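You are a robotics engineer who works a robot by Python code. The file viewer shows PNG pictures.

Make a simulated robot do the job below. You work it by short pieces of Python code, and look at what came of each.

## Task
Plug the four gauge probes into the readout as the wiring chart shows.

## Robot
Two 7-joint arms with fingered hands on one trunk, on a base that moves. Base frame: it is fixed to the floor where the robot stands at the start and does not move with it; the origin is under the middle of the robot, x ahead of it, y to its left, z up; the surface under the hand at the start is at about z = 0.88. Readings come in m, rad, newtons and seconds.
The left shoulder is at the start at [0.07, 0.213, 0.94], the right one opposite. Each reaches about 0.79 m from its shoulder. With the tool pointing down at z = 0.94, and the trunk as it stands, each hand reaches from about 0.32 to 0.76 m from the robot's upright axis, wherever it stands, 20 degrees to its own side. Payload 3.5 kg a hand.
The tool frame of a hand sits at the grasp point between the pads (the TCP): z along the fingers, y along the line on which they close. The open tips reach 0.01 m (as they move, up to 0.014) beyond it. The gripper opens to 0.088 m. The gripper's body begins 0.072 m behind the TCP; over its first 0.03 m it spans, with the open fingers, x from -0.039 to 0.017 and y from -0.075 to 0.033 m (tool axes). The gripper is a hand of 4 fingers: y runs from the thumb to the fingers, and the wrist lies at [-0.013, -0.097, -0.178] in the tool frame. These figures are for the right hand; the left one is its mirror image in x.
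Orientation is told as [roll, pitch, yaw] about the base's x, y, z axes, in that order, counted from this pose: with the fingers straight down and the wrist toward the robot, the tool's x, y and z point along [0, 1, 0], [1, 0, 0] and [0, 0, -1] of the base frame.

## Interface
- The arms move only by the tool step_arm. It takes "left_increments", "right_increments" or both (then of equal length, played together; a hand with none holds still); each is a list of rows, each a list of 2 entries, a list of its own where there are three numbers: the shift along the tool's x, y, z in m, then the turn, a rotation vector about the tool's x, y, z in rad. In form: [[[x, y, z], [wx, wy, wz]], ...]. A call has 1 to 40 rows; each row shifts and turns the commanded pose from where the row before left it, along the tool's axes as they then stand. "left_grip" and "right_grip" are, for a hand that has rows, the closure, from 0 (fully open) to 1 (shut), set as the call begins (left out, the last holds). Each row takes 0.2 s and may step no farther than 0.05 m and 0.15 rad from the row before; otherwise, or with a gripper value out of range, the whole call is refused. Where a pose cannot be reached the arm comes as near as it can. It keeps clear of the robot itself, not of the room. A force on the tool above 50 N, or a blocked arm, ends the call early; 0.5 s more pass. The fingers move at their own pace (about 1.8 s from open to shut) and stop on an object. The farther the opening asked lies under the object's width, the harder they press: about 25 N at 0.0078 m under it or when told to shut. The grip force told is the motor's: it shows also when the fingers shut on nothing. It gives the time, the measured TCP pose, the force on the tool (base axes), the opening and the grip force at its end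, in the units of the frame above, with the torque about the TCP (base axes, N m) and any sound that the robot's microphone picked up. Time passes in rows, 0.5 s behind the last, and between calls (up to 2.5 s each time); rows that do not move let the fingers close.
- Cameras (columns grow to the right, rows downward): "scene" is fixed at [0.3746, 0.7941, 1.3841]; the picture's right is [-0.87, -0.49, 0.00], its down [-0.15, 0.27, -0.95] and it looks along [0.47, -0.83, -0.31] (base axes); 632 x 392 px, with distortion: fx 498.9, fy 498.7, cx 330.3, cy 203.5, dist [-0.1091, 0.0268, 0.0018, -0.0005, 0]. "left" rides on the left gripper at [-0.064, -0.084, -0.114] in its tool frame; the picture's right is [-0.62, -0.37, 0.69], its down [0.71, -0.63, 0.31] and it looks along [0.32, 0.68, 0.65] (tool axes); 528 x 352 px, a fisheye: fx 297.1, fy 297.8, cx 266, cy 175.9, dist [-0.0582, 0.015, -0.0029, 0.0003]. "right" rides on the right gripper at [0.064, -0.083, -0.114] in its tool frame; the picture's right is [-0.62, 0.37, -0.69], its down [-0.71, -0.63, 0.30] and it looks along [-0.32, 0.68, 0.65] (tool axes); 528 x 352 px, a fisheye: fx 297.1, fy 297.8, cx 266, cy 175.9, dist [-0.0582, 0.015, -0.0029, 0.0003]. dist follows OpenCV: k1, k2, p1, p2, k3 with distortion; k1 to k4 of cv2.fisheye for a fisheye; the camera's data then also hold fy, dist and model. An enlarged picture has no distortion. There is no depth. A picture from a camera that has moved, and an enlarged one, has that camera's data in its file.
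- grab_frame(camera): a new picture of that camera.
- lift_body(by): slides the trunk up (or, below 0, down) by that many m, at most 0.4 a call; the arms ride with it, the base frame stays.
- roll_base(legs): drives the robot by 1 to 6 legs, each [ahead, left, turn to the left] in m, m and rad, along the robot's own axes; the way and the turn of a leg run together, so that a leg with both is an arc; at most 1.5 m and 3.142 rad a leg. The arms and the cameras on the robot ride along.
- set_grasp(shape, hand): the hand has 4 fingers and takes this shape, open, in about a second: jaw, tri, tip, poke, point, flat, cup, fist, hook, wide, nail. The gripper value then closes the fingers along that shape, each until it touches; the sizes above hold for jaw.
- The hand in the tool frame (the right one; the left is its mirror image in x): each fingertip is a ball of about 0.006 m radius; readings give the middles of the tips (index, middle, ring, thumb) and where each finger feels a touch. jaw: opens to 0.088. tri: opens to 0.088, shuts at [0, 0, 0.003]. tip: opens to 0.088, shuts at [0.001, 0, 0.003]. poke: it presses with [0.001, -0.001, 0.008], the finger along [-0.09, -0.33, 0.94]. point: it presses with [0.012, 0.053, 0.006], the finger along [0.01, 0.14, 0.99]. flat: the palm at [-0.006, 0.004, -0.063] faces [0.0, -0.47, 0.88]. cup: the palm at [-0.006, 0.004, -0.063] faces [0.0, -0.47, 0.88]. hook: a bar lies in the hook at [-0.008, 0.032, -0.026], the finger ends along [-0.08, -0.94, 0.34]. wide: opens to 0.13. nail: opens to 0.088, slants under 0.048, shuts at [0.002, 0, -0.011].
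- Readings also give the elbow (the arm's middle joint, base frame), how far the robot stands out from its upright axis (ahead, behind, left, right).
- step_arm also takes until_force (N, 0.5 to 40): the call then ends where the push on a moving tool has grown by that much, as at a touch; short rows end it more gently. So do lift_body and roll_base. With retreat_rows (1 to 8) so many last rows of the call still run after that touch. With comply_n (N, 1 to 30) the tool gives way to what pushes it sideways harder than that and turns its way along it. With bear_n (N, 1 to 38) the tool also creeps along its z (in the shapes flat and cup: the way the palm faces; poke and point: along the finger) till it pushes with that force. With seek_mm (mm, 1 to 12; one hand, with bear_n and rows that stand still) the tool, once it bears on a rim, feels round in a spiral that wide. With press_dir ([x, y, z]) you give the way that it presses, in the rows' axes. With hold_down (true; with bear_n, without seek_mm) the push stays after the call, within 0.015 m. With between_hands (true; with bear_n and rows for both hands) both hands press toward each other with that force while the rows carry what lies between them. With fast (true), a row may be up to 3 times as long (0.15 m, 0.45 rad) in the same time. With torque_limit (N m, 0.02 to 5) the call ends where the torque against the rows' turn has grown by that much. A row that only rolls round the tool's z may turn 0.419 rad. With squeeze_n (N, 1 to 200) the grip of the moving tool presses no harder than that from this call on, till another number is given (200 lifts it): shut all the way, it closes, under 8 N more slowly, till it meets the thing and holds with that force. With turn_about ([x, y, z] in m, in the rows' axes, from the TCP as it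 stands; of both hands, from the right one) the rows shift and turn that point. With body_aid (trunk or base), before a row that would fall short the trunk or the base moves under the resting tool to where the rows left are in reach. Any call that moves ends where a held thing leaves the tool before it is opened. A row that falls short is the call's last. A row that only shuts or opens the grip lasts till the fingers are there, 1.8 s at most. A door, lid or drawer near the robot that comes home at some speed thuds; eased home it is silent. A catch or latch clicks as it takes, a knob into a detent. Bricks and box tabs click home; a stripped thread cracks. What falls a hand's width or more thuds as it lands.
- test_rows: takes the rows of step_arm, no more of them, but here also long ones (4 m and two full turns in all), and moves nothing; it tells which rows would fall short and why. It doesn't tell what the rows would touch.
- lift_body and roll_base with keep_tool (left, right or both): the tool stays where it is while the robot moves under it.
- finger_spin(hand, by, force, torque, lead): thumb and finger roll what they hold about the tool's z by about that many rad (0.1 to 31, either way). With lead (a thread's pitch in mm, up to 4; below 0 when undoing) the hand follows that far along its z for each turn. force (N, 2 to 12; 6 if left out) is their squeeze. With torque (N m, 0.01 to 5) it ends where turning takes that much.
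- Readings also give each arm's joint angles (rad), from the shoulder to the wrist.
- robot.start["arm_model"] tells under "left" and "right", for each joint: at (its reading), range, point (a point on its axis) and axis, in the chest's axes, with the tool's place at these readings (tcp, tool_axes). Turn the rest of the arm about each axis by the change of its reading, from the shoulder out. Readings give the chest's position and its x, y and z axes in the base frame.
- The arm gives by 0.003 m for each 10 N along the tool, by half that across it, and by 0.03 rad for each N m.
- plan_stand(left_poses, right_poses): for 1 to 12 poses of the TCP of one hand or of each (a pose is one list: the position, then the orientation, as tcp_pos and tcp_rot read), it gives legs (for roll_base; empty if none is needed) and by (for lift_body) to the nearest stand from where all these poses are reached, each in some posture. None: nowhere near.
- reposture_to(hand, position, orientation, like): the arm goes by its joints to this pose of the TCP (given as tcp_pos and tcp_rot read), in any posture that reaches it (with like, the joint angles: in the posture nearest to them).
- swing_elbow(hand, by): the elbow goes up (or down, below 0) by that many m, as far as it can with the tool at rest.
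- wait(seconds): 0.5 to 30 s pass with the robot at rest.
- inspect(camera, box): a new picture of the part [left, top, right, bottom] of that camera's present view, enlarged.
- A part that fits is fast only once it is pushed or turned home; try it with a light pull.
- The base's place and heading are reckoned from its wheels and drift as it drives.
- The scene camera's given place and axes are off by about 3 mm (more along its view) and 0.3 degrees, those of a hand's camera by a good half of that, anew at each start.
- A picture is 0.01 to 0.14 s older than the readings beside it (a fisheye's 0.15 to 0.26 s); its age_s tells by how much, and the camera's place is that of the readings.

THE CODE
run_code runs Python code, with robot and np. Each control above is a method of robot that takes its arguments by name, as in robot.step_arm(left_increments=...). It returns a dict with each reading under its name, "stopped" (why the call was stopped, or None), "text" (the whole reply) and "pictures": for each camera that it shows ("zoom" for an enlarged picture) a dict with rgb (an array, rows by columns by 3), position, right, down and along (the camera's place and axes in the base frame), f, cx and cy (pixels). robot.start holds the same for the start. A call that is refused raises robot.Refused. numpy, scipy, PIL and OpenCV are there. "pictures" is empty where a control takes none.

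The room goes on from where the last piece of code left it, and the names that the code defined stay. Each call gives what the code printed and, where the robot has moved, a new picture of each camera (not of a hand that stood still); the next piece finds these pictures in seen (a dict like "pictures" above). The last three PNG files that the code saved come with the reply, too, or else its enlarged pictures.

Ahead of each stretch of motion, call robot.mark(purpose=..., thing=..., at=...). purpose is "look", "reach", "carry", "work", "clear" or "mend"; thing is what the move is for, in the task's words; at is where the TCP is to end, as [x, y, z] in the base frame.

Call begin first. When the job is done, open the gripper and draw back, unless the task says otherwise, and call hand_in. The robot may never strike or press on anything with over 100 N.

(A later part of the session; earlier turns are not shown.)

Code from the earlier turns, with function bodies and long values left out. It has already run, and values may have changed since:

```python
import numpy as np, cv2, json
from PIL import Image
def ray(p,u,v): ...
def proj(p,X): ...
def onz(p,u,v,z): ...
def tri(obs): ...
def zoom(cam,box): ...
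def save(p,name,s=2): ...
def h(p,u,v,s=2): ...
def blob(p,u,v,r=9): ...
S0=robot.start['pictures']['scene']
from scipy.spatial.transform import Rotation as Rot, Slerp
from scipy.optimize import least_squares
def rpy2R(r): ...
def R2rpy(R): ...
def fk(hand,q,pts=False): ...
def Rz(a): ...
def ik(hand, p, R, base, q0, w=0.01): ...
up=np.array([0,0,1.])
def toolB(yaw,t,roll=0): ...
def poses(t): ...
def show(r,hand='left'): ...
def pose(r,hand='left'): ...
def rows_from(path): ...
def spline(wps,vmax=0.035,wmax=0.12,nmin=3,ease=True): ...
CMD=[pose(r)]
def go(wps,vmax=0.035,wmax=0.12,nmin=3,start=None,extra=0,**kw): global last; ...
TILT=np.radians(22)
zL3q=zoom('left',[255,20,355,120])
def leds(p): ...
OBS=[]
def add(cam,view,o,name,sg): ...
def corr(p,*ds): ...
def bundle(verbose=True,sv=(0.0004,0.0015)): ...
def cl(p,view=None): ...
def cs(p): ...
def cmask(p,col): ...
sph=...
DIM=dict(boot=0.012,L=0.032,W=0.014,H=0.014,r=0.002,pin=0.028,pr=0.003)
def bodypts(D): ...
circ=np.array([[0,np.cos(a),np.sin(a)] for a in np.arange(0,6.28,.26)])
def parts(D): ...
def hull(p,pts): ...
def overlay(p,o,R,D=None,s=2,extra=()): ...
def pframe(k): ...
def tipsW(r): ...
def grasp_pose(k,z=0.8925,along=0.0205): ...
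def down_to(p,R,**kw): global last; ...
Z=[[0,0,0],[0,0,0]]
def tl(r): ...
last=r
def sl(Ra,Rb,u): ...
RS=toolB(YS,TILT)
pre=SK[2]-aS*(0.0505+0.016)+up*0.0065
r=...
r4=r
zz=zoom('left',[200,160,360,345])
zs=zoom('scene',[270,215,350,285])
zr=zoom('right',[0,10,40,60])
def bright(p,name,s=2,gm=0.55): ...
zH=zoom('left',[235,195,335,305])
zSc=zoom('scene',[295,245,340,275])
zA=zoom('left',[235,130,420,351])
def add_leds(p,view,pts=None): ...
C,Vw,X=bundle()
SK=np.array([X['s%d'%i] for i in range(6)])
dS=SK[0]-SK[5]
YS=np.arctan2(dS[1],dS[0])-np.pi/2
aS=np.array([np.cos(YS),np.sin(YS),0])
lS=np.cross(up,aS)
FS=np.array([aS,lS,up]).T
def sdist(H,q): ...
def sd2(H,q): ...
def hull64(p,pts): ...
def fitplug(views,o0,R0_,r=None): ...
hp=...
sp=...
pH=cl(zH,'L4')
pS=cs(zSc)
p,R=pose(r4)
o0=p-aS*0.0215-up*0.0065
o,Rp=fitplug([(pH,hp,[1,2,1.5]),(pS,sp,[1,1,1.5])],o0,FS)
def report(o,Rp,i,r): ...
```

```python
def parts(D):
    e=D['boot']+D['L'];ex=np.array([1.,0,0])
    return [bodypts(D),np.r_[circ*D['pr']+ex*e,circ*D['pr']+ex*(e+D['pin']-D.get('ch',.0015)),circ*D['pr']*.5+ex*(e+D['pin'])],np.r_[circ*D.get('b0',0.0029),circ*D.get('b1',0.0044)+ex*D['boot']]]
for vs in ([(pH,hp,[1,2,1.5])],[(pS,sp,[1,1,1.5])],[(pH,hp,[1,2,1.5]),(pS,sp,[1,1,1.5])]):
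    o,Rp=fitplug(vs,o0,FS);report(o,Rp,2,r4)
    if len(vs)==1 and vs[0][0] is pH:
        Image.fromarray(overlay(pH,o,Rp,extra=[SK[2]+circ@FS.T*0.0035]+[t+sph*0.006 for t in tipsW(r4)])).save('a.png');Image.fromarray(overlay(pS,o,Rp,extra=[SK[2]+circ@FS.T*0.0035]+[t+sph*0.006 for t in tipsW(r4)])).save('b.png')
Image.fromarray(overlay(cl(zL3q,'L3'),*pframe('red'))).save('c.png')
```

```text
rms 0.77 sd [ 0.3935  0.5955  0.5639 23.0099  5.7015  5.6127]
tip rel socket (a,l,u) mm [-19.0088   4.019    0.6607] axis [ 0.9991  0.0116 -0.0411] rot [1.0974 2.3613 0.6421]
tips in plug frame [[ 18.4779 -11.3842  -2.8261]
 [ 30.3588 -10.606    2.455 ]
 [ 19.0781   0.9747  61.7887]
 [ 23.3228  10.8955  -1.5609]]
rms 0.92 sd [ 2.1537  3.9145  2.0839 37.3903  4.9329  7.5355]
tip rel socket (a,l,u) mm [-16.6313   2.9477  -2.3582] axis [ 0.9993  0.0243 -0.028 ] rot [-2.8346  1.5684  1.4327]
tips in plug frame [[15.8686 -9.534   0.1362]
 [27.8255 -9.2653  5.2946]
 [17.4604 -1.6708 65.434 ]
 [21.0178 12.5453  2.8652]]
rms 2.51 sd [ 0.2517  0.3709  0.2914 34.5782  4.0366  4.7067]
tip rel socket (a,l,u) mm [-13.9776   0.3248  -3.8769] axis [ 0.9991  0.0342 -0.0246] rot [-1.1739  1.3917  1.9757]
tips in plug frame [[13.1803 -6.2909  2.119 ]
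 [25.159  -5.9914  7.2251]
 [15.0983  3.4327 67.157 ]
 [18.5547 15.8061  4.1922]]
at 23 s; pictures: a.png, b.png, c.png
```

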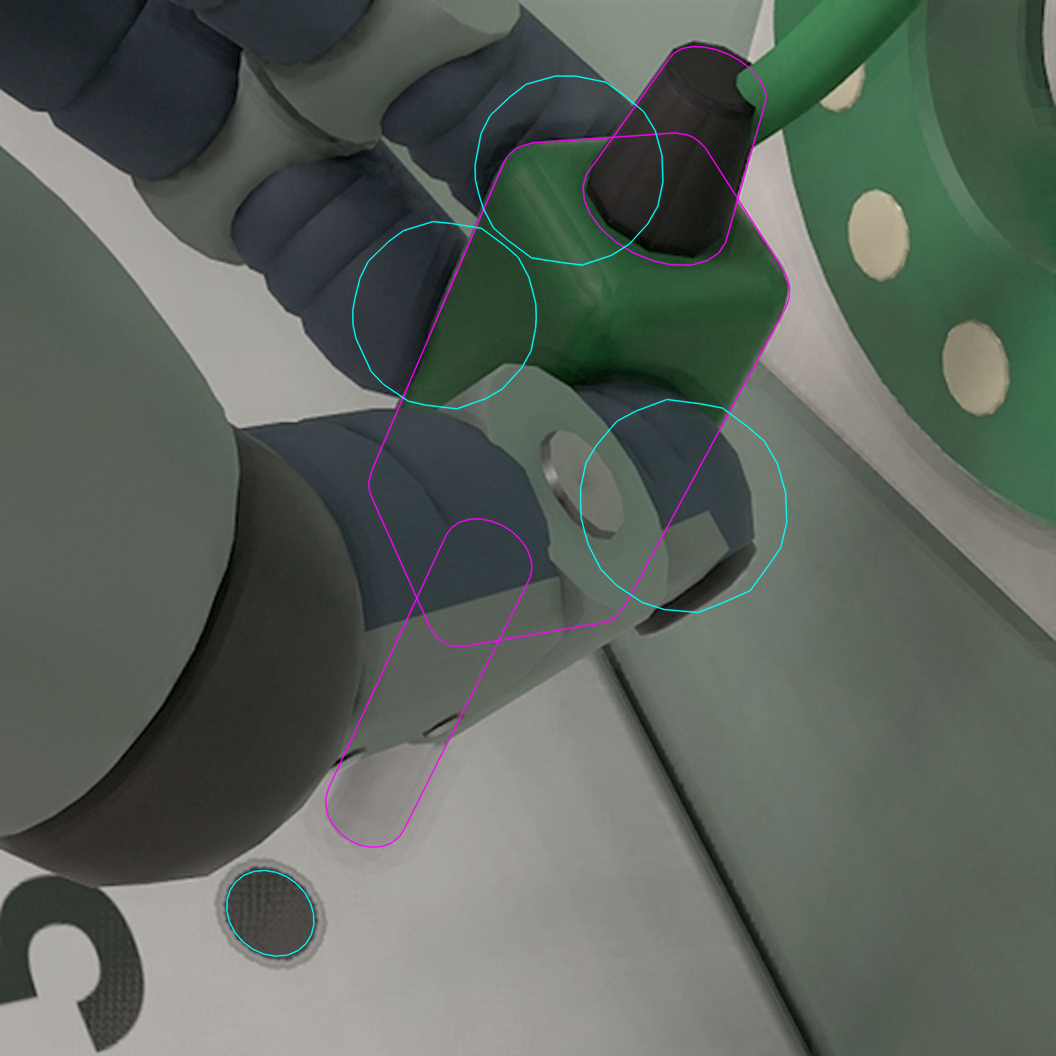

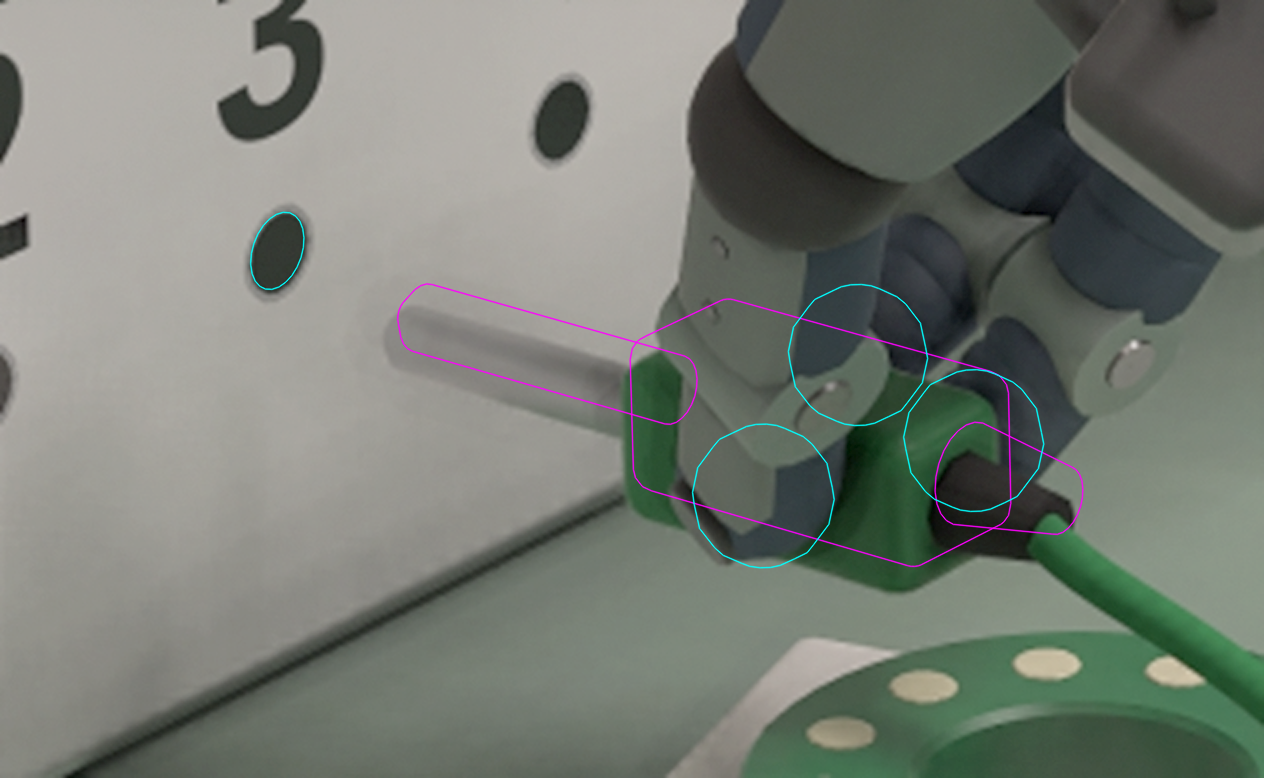

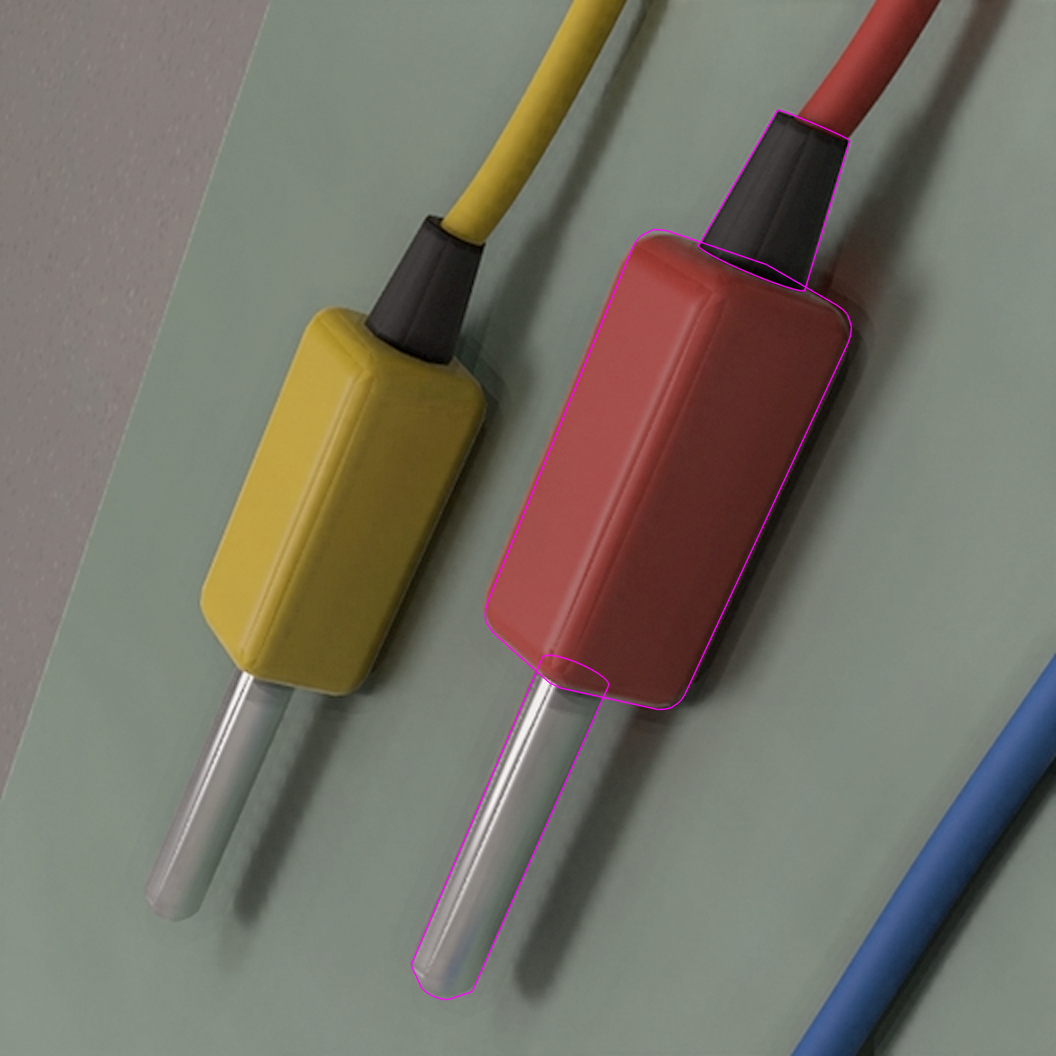

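```python
print(zH['age_s'],zSc['age_s'])
r=robot.wait(seconds=0.5);last=r;show(r);tl(r);r5=r
zH2=zoom('left',[235,195,335,305]);bright(zH2,'a.png')
zSc2=zoom('scene',[295,245,340,275]);bright(zSc2,'b.png')
zA2=zoom('left',[235,130,420,351]);bright(zA2,'c.png')
print(zH2['age_s'],zH2['position'],zH['position'])
```

```text
0.22 0.096
t 23.2 stopped None pos [0.8718, -0.0784, 0.9274] rot [0.386, 0.001, -1.741] F [0.0, -0.1, -0.5] M [-0.03, 0.02, -0.01] w 0.0065 gf 17.6
  tips [[-0.0063, 0.0087, 0.0028], [0.0067, 0.0079, 0.0029], [0.021, -0.0025, -0.056], [-0.0014, -0.0136, 0.0032]] q [2.236, 0.401, -0.262, 1.374, -0.604, -0.29, -1.269] elbow [0.628, 0.1295, 1.2715]
['left_mean force: [-0.06, 0.09, -0.47]', 'left_touch: [[-0.007, 0.0064, 0.0025], [0.0076, 0.0049, 0.0033], -, [-0.0009, -0.0092, 0.0034]]', 'right_mean force: [0.01, -0.02, -0.09]']
0.23 [0.7844 0.0204 1.0095] [0.7846 0.0203 1.0094]
at 23 s; pictures: scene, a.png, b.png, c.png
```

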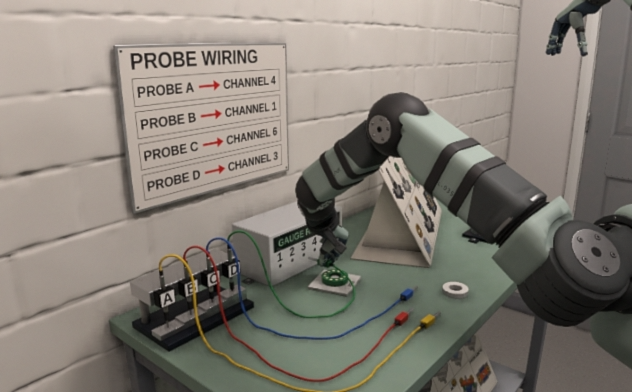

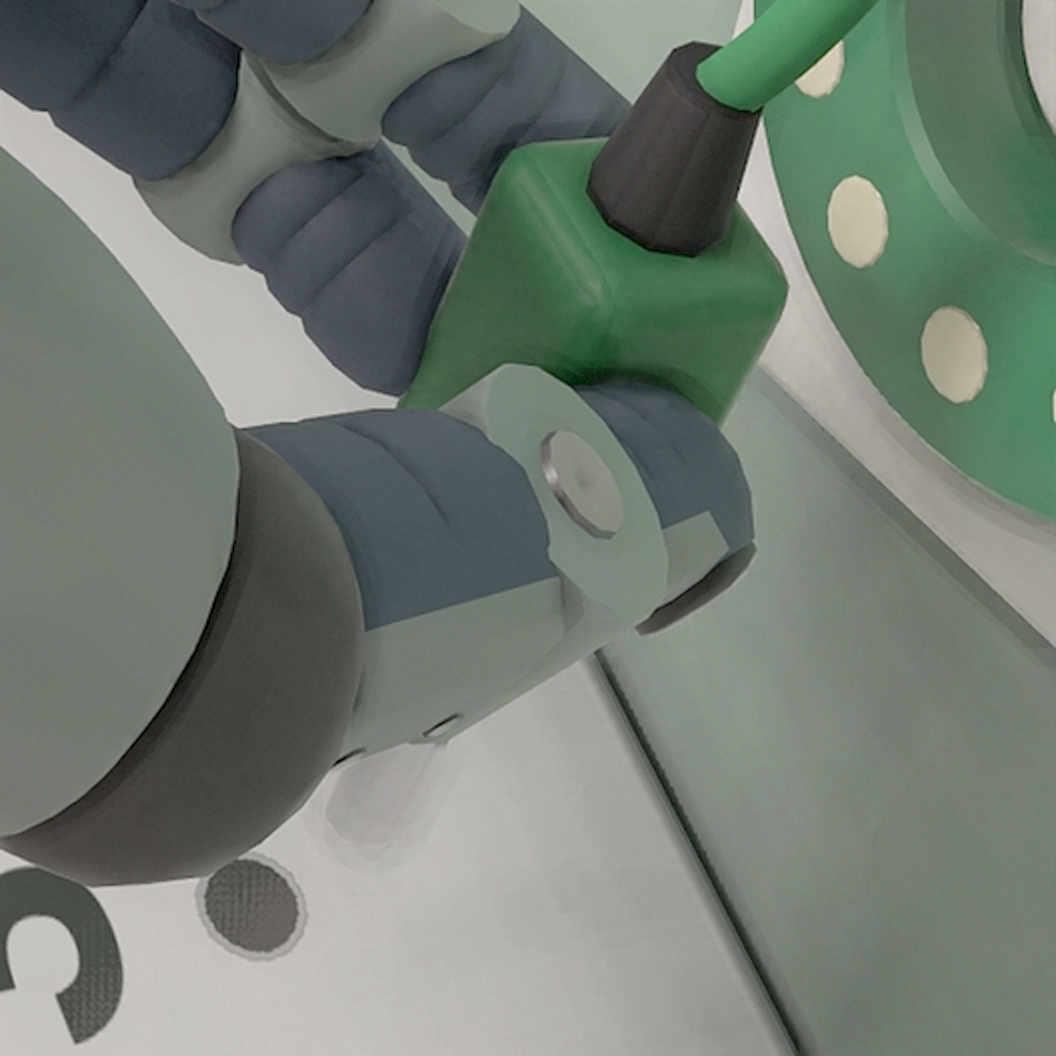

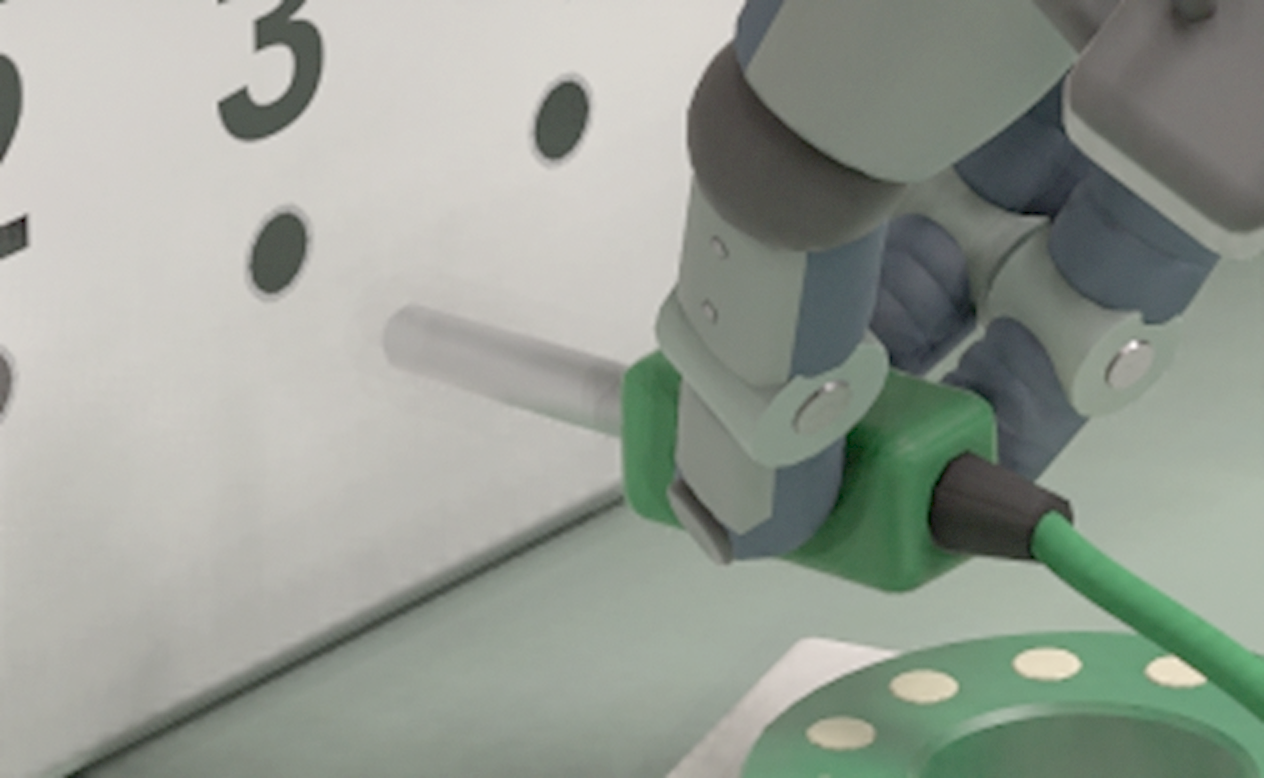

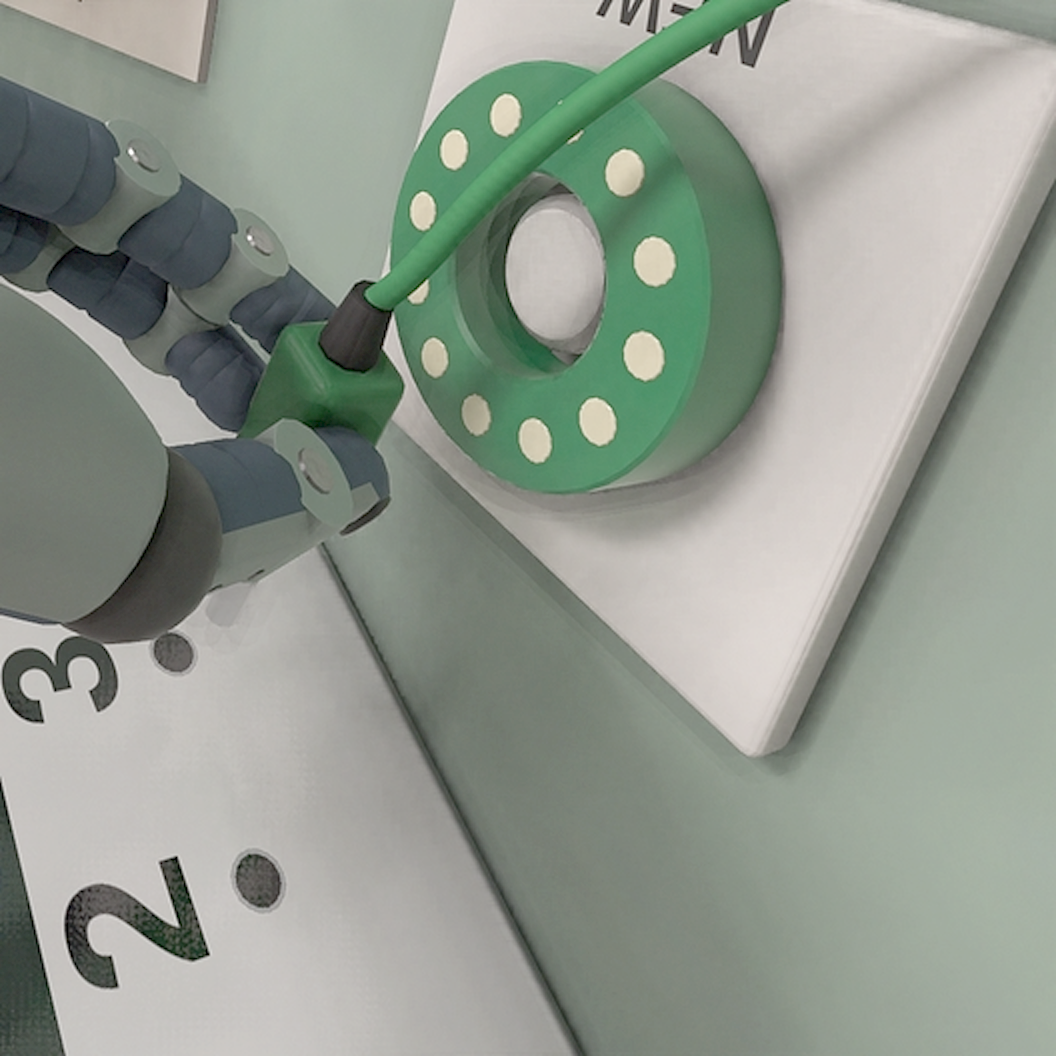

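```python
OBS[:]=[o for o in OBS if o[1]!='L4']
add_leds(zA2,'L5',[(506,115),(454,149),(422,210),(434,357),(476,414),(535,440),(597,421),(644,356),(654,261),(625,172)])
add('L','L5',blob(*h(zA2,174,653),r=13),'s2',.5);add('L','L5',blob(*h(zA2,259,880),r=20),'s1',.4)
add('L','L5',blob(*h(zH2,251,906),r=29),'s2',1.)
SV={'L2':(0.002,0.008),'L3':(0.002,0.005)}
def bundle(verbose=True,sv=(0.0003,0.001)):
    names=sorted({o[3] for o in OBS});cams=sorted({o[0] for o in OBS});views=sorted({o[1] for o in OBS if o[0]=='L'})
    X0=[X[n] for n in names]
    pri={'L':(0.0018,0.003),'S':(0.008,0.012),'R0':(0.008,0.012),'R':(0.003,0.005)}
    groups={}
    for o in OBS: groups.setdefault((o[0],o[1],id(o[2])),[]).append(o)
    nc,nv=len(cams),len(views)
    def unpack(x): return dict(zip(cams,x[:6*nc].reshape(-1,6))),dict(zip(views,x[6*nc:6*(nc+nv)].reshape(-1,6))),dict(zip(names,x[6*(nc+nv):].reshape(-1,3)))
    def f(x,rep=False):
        C,Vw,X=unpack(x);out=[]
        for (c,v,_),os_ in groups.items():
            p=corr(os_[0][2],C[c],*([Vw[v]] if v in Vw else []))
            e=proj(p,[X[o[3]] for o in os_])-np.array([o[4:6] for o in os_])
            if rep: print(c,v,len(os_),'rms px',np.sqrt((e**2).mean()).round(2),end='; ')
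            out.append((e/np.array([o[6] for o in os_])[:,None]).ravel())
        for c in cams: out.append(C[c]/np.repeat(pri[c],3))
        for v in views: out.append(Vw[v]/np.repeat(SV.get(v,sv),3))
        s=np.array([X['s%d'%i] for i in range(6)]);out.append((np.diff(s,2,axis=0)/0.00005).ravel());out.append(np.diff(s[:,2])/0.0001)
        out.append((np.linalg.norm(np.diff(s,axis=0),axis=1)-0.038)/0.0002)
        return np.concatenate(out)
    x0=np.r_[np.zeros(6*(nc+nv)),np.ravel(X0)]
    s=least_squares(f,x0,x_scale=0.001,max_nfev=12)
    C,Vw,X_=unpack(s.x)
    if verbose:
        f(s.x,True);print()
        for k,v in {**C,**Vw}.items(): print(k,v*1000)
        for n in names:
            if not n.startswith('led'): print(n,X_[n])
    return C,Vw,X_
C,Vw,X=bundle()
SK=np.array([X['s%d'%i] for i in range(6)]);dS=SK[0]-SK[5];YS=np.arctan2(dS[1],dS[0])-np.pi/2
aS=np.array([np.cos(YS),np.sin(YS),0]);lS=np.cross(up,aS);FS=np.array([aS,lS,up]).T;print(np.degrees(YS))
DIM.update(L=0.0316,boot=0.0102,pin=0.030,W=0.0142,H=0.0142,r=0.002)
pH=cl(zH2,'L5');pS=cs(zSc2)
sp2={k:[(a-1,b) for a,b in v] for k,v in sp.items()}
for vs in ([(pH,hp,[1,2,1.5])],[(pS,sp2,[1,1,1.5])],[(pH,hp,[1,2,1.5]),(pS,sp2,[1,1,1.5])]):
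    o,Rp=fitplug(vs,o0,FS);report(o,Rp,2,r5)
ex=[SK[2]+circ@FS.T*0.0035]+[t+sph*0.006 for t in tipsW(r5)]
Image.fromarray(overlay(pH,o,Rp,extra=ex)).save('a.png');Image.fromarray(overlay(pS,o,Rp,extra=ex)).save('b.png')
```

```text
led7 [3.8 2.8] led8 [3.7 2.6] led5 [4.4 3.3] led9 [3.6 2.5] led4 [4.1 2.8] led3 [4.2 2.6] led11 [3.6 2.4] led2 [4.1 2.5] led0 [2.5 1.1] led1 [3.9 2.3] S S 18 rms px 0.09; S S 12 rms px 0.13; R0 R0 18 rms px 0.06; L L1 18 rms px 0.12; L L2 12 rms px 0.12; L L3 10 rms px 0.06; L L2 3 rms px 0.38; S S 8 rms px 1.11; R0 R0 8 rms px 1.2; L L1 8 rms px 0.4; L L2 5 rms px 0.65; L L3 3 rms px 0.61; L L3 4 rms px 0.3; L L5 12 rms px 0.69; L L5 1 rms px 1.96; 
L [-0.2337 -1.1243 -0.931   0.5826 -1.3907  1.9407]
R0 [ 1.4796 -5.2563  1.9703  4.7492 -0.0714 -2.1581]
S [0.9209 3.9363 8.291  1.7906 3.3173 3.0271]
L1 [-0.0832 -0.0261 -0.0208  0.7059 -0.4199  0.6179]
L2 [-0.0964  1.4144  0.8183  1.625  -0.5101  2.9881]
L3 [-0.6185  0.6241  0.3933  4.3735 -1.154   1.453 ]
L5 [ 0.0927 -0.051  -0.0323 -0.8415  0.3195 -0.5071]
blueboot [ 0.6896 -0.0621  0.8871]
bluetip [ 0.6793 -0.1335  0.8872]
greenboot [ 0.7437 -0.0542  0.8874]
greentip [ 0.739  -0.1257  0.8879]
redboot [0.664  0.0316 0.8869]
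redtip [ 0.6551 -0.0399  0.8868]
s0 [ 0.95   -0.0166  0.9224]
s1 [ 0.9435 -0.054   0.9225]
s2 [ 0.9369 -0.0914  0.9225]
s3 [ 0.9304 -0.1288  0.9225]
s4 [ 0.9239 -0.1662  0.9225]
s5 [ 0.9173 -0.2035  0.9225]
yellowboot [0.6196 0.0179 0.8868]
yellowtip [ 0.6039 -0.0523  0.8871]
-9.922882536045307
rms 0.69 sd [ 0.3899  0.5895  0.5606 25.7487  5.7206  5.6672]
tip rel socket (a,l,u) mm [-16.2874   4.1326  -2.1442] axis [ 0.9992  0.0282 -0.0278] rot [1.715  1.615  1.5916]
tips in plug frame [[16.793  -9.6551  0.8535]
 [28.7523 -9.0093  5.9727]
 [18.4277  3.3579 65.3218]
 [22.0003 12.5576  1.8221]]
rms 0.79 sd [ 0.6579  1.2185  0.6174 33.7392  3.5994  5.5252]
tip rel socket (a,l,u) mm [-14.2746   0.8489  -3.7246] axis [ 0.9993  0.0282 -0.0232] rot [-1.8493  1.3022  1.636 ]
tips in plug frame [[14.8407 -6.4102  2.145 ]
 [26.8235 -6.0823  7.2397]
 [16.7722  2.5654 67.2901]
 [20.0551 15.7     4.4704]]
rms 1.11 sd [ 0.1613  0.2135  0.189  24.9435  2.5355  2.933 ]
tip rel socket (a,l,u) mm [-16.9041   3.989   -1.9399] axis [ 0.9993  0.018  -0.0322] rot [-0.2833  1.8432  1.0379]
tips in plug frame [[ 17.5176 -10.1048   0.0866]
 [ 29.4484  -9.5158   5.2789]
 [ 18.7514   0.6798  64.9738]
 [ 22.4921  12.1126   1.8477]]
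at 23 s; pictures: a.png, b.png
```

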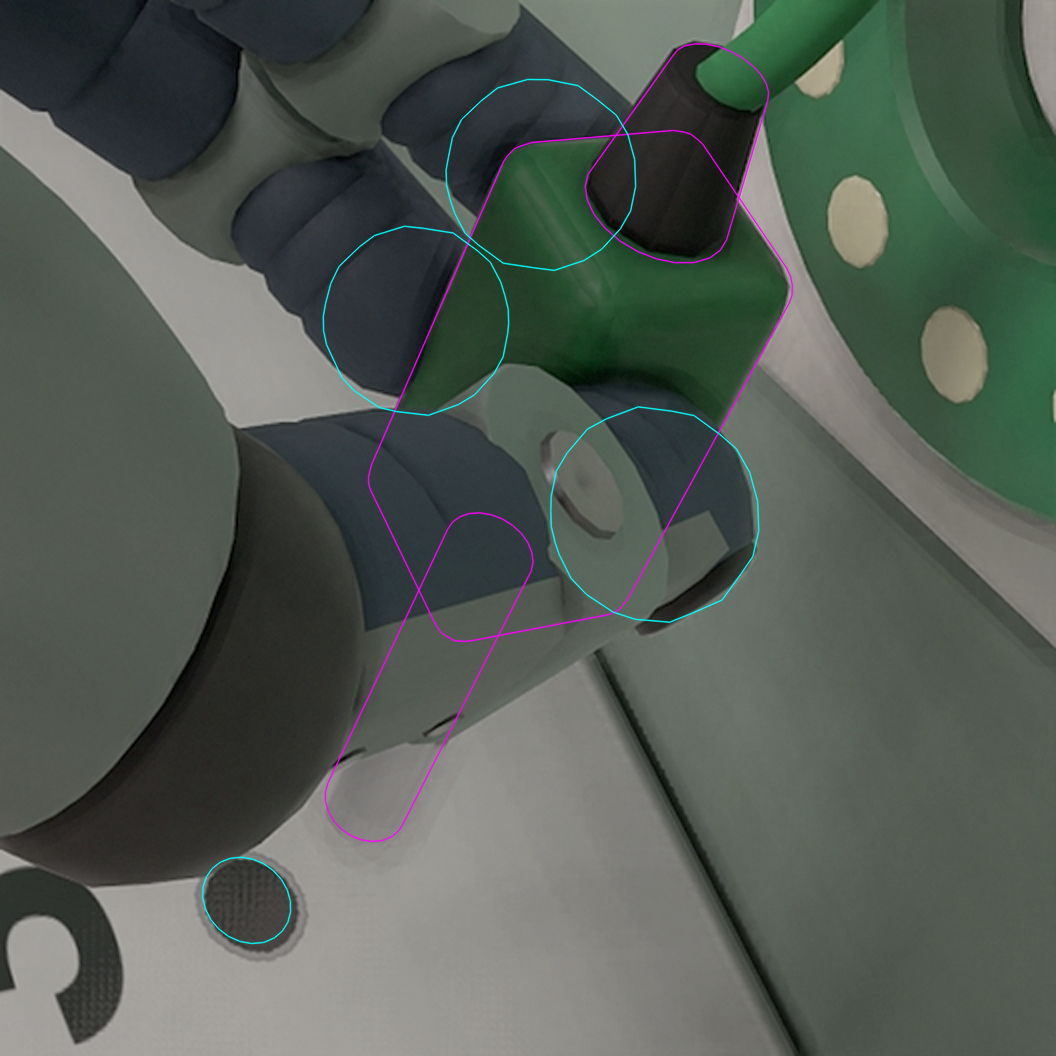

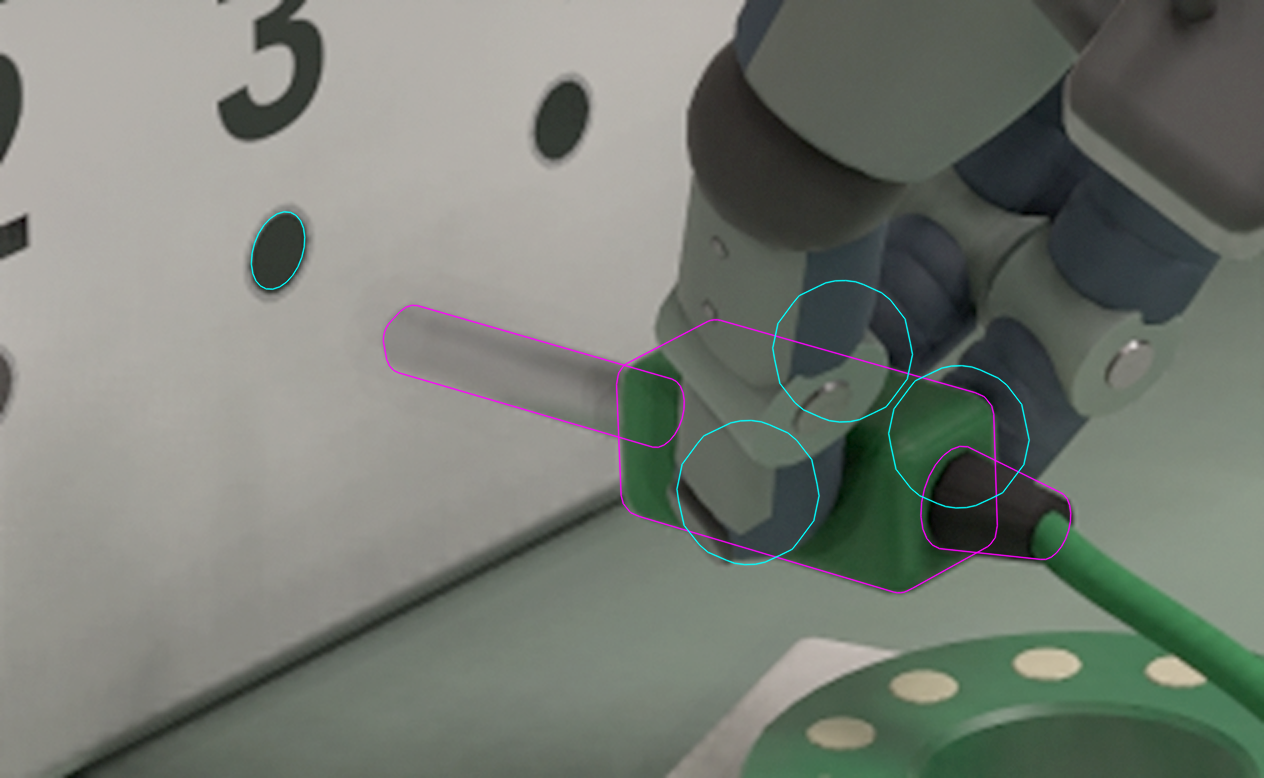

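```python
OBS[:]=[o for o in OBS if not(o[1]=='L5' and o[3]=='led0')]
C,Vw,X=bundle()
SK=np.array([X['s%d'%i] for i in range(6)]);dS=SK[0]-SK[5];YS=np.arctan2(dS[1],dS[0])-np.pi/2
aS=np.array([np.cos(YS),np.sin(YS),0]);lS=np.cross(up,aS);FS=np.array([aS,lS,up]).T;print(np.degrees(YS))
pH=cl(zH2,'L5');pS=cs(zSc2)
for vs in ([(pH,hp,[1,2,1.5])],[(pH,hp,[1,2,1.5]),(pS,sp2,[1,1,1.5])]):
    o,Rp=fitplug(vs,o0,FS);tip=report(o,Rp,2,r5)
def align(o,Rp,i,gap,r):
    p,R=pose(r);a=Rp[:,0];w=np.cross(a,aS);Q=Rot.from_rotvec(w).as_matrix();tip=o+a*0.072
    return SK[i]-aS*gap+Q@(p-tip),Q@R
tp,tR=align(o,Rp,2,0.004,r5);print(tp,R2rpy(tR))
p,R=pose(r5);INH=(R.T@(o-p),R.T@Rp);print(INH)
```

```text
S S 18 rms px 0.07; S S 12 rms px 0.1; R0 R0 18 rms px 0.06; L L1 18 rms px 0.13; L L2 12 rms px 0.07; L L3 10 rms px 0.06; L L2 3 rms px 0.33; S S 8 rms px 1.11; R0 R0 8 rms px 1.2; L L1 8 rms px 0.4; L L2 5 rms px 0.66; L L3 3 rms px 0.6; L L3 4 rms px 0.29; L L5 11 rms px 0.62; L L5 1 rms px 1.77; 
L [-0.2706 -1.1698 -0.9372  0.68   -1.1978  2.0808]
R0 [ 1.5014 -5.0878  1.9101  4.8468 -0.0645 -2.0289]
S [0.8078 4.1329 8.289  1.9934 3.5345 3.2581]
L1 [-0.0845 -0.0278 -0.0161  0.702  -0.4499  0.5741]
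L2 [ 0.086   1.4816  0.8167  1.897  -0.9804  3.1056]
L3 [-0.5942  0.6805  0.4745  4.3388 -1.2643  1.6607]
L5 [ 0.0883 -0.0533 -0.039  -0.8296  0.3827 -0.4579]
blueboot [ 0.6896 -0.0622  0.8871]
bluetip [ 0.6793 -0.1335  0.8872]
greenboot [ 0.7437 -0.0543  0.8873]
greentip [ 0.739  -0.1258  0.8879]
redboot [0.664  0.0315 0.8868]
redtip [ 0.655  -0.04    0.8868]
s0 [ 0.95   -0.0166  0.9225]
s1 [ 0.9434 -0.0541  0.9225]
s2 [ 0.9369 -0.0915  0.9225]
s3 [ 0.9303 -0.1289  0.9225]
s4 [ 0.9238 -0.1663  0.9225]
s5 [ 0.9172 -0.2036  0.9225]
yellowboot [0.6195 0.0179 0.8867]
yellowtip [ 0.6038 -0.0523  0.887 ]
-9.936536235411372
rms 0.69 sd [ 0.3898  0.5894  0.5608 25.7486  5.7214  5.667 ]
tip rel socket (a,l,u) mm [-16.278    4.1642  -2.1674] axis [ 0.9992  0.0282 -0.0278] rot [1.7301 1.6188 1.5947]
tips in plug frame [[16.8486 -9.6247  0.8428]
 [28.8076 -8.9754  5.9625]
 [18.4773  3.406  65.3077]
 [22.0519 12.5892  1.8057]]
rms 1.14 sd [ 0.1617  0.2134  0.1883 25.1375  2.529   2.9328]
tip rel socket (a,l,u) mm [-16.9675   4.0506  -1.8999] axis [ 0.9993  0.0175 -0.0323] rot [-0.3393  1.8506  1.0104]
tips in plug frame [[ 17.6529 -10.1348  -0.0003]
 [ 29.5825  -9.542    5.1942]
 [ 18.8696   0.5884  64.8974]
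 [ 22.6108  12.0845   1.7828]]
[ 0.8838 -0.0837  0.9277] [ 0.4183  0.0012 -1.7585]
(array([-0.0226, -0.0012, -0.0044]), array([[ 0.9137, -0.0159,  0.4062],
       [-0.0143, -0.9999, -0.0071],
       [ 0.4062,  0.0007, -0.9138]]))
at 23 s; pictures: none, as the robot has not moved
```

```python
robot.mark(purpose='carry',thing='plug of probe D (green) to channel 3',at=[float(x) for x in tp])
CMD[0]=pose(r5)
r=go([(tp,tR)],vmax=0.005,extra=2);tl(r)
def inhand(r):
    p,R=pose(r);return p+R@INH[0],R@INH[1]
def check(r,i,names=('a.png','b.png')):
    o,Rp=inhand(r);report(o,Rp,i,r)
    zh=zoom('left',[235,195,335,305]);c=proj(cs(S0),SK[i]-aS*0.025)[0];zs=zoom('scene',[int(c[0]-24),int(c[1]-15),int(c[0]+24),int(c[1]+15)])
    ex=[SK[i]+circ@FS.T*0.0035]
    Image.fromarray(overlay(cl(zh),o,Rp,extra=ex)).save(names[0]);Image.fromarray(overlay(cs(zs),o,Rp,extra=ex)).save(names[1]);return zh,zs
zh,zs=check(r,2)
```

```text
t 24.7 stopped None pos [0.884, -0.0832, 0.9292] rot [0.417, 0.003, -1.756] F [-0.4, 0.0, -0.3] M [-0.01, -0.01, 0.0] w 0.0065 gf 17.3
  tips [[-0.0063, 0.0087, 0.0028], [0.0067, 0.0079, 0.0029], [0.021, -0.0025, -0.056], [-0.0014, -0.0136, 0.0032]] q [2.206, 0.407, -0.253, 1.316, -0.611, -0.295, -1.278] elbow [0.6362, 0.1302, 1.2639]
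  rows 7 off cmd [0.2006 0.5333 1.501 ] [0.002  0.001  0.0025]
['left_mean force: [0.0, -0.1, -0.57]', 'left_touch: [[-0.0079, 0.0056, 0.0029], [0.0072, 0.0054, 0.0026], -, [-0.0012, -0.0104, 0.0029]]', 'right_mean force: [-0.01, 0.48, 0.09]']
tip rel socket (a,l,u) mm [-3.9053  0.6937  1.4385] axis [ 1.      0.0025 -0.0013] rot [-0.234   0.0756  0.1439]
tips in plug frame [[ 17.6529 -10.1348  -0.0003]
 [ 29.5825  -9.542    5.1942]
 [ 18.8696   0.5884  64.8974]
 [ 22.6108  12.0845   1.7828]]
at 25 s; pictures: scene, left, a.png, b.png
```

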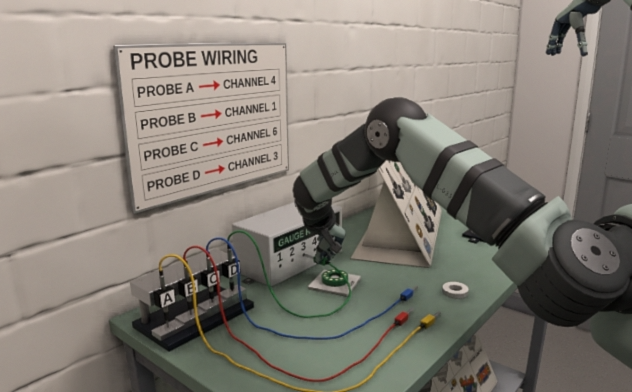

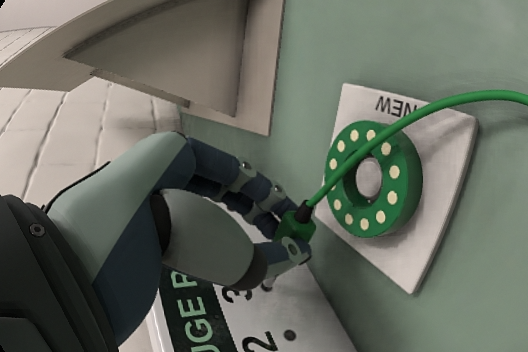

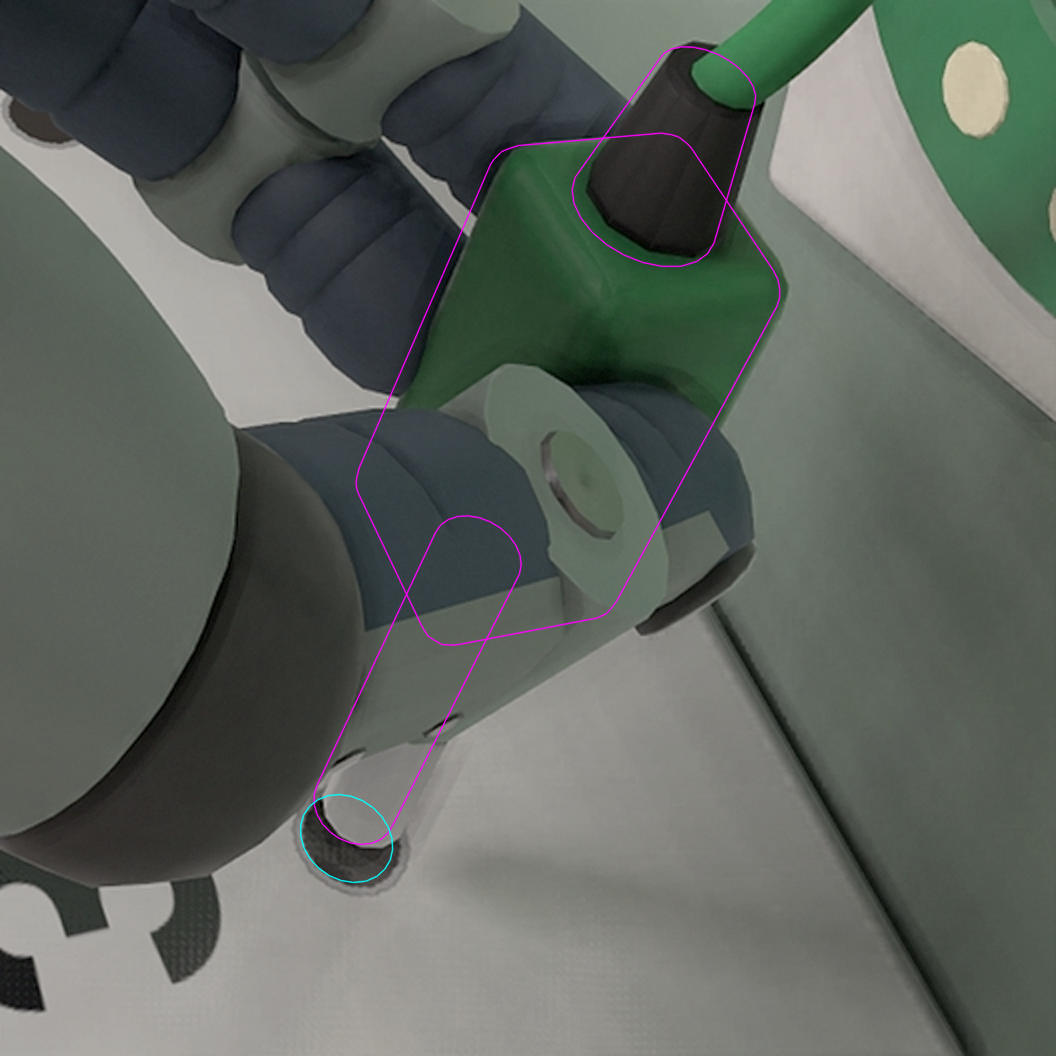

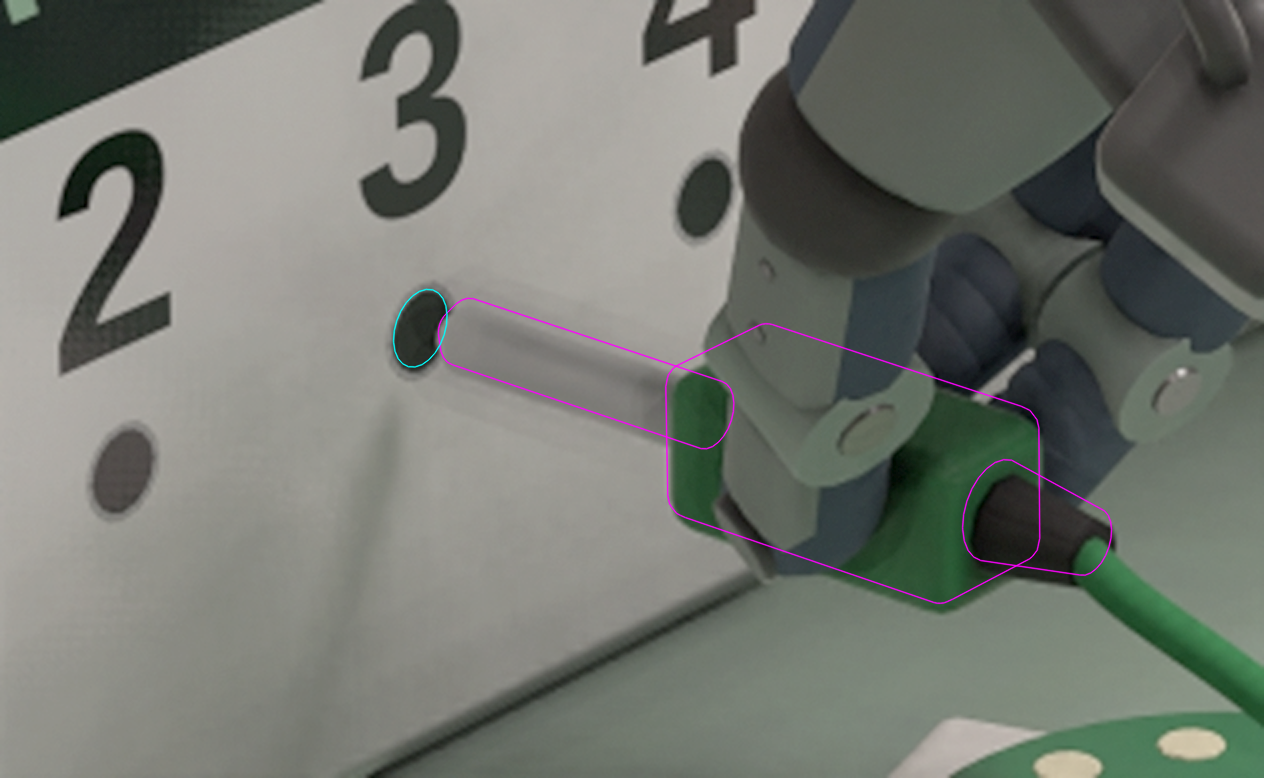

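```python
def lin(steps,R):
    return [[[float(x) for x in R.T@d],[0,0,0]] for d in steps]
p,R=pose(last)
robot.mark(purpose='work',thing='plug of probe D (green) into channel 3',at=[float(x) for x in p+aS*0.034])
st=[aS*0.001-up*0.0005-lS*0.0003,aS*0.0015-up*0.0004-lS*0.0002]+[aS*0.0018]*3+[aS*0.003]*7+[aS*0.0015]*5
print(np.sum(st,0)@FS)
r=robot.step_arm(left_increments=lin(st,R)+[Z]*2,until_force=10);last=r;show(r);tl(r)
print('F',np.array(r['left_force'])@FS)
zh,zs=check(r,2)
```

```text
[ 0.0364 -0.0005 -0.0009]
t 28.1 stopped stopped in row 14 (left hand): the force on the tool changed by as much as was asked; the commanded pose now lies on the row's line, as far along as the tool got pos [0.909, -0.0903, 0.9282] rot [0.411, 0.002, -1.756] F [-1.4, 3.7, 1.8] M [-0.01, 0.01, 0.08] w 0.0046 gf 24.5
  tips [[-0.011, 0.0074, 0.0035], [0.0067, 0.0064, 0.0028], [0.021, -0.0025, -0.056], [-0.0032, -0.0138, 0.0033]] q [2.105, 0.438, -0.195, 1.115, -0.618, -0.396, -1.225] elbow [0.6447, 0.1311, 1.2378]
['left_touch: [[-0.0115, 0.0039, 0.0033], [0.0066, 0.004, 0.0028], -, [-0.0032, -0.0112, 0.003]]', "stopped in row 14 (left hand): the force on the tool changed by as much as was asked; the commanded pose now lies on the row's line, as far along as the tool got"]
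F [-2.0175  3.4029  1.8   ]
tip rel socket (a,l,u) mm [21.9124 -1.9902  0.1389] axis [ 1.      0.0025 -0.0073] rot [-0.2868  0.4201  0.1454]
tips in plug frame [[13.6616 -8.7596 -2.5397]
 [29.5633 -8.0423  5.2962]
 [18.8696  0.5884 64.8974]
 [21.0097 12.3133  0.9617]]
at 28 s; pictures: scene, left, a.png, b.png
```

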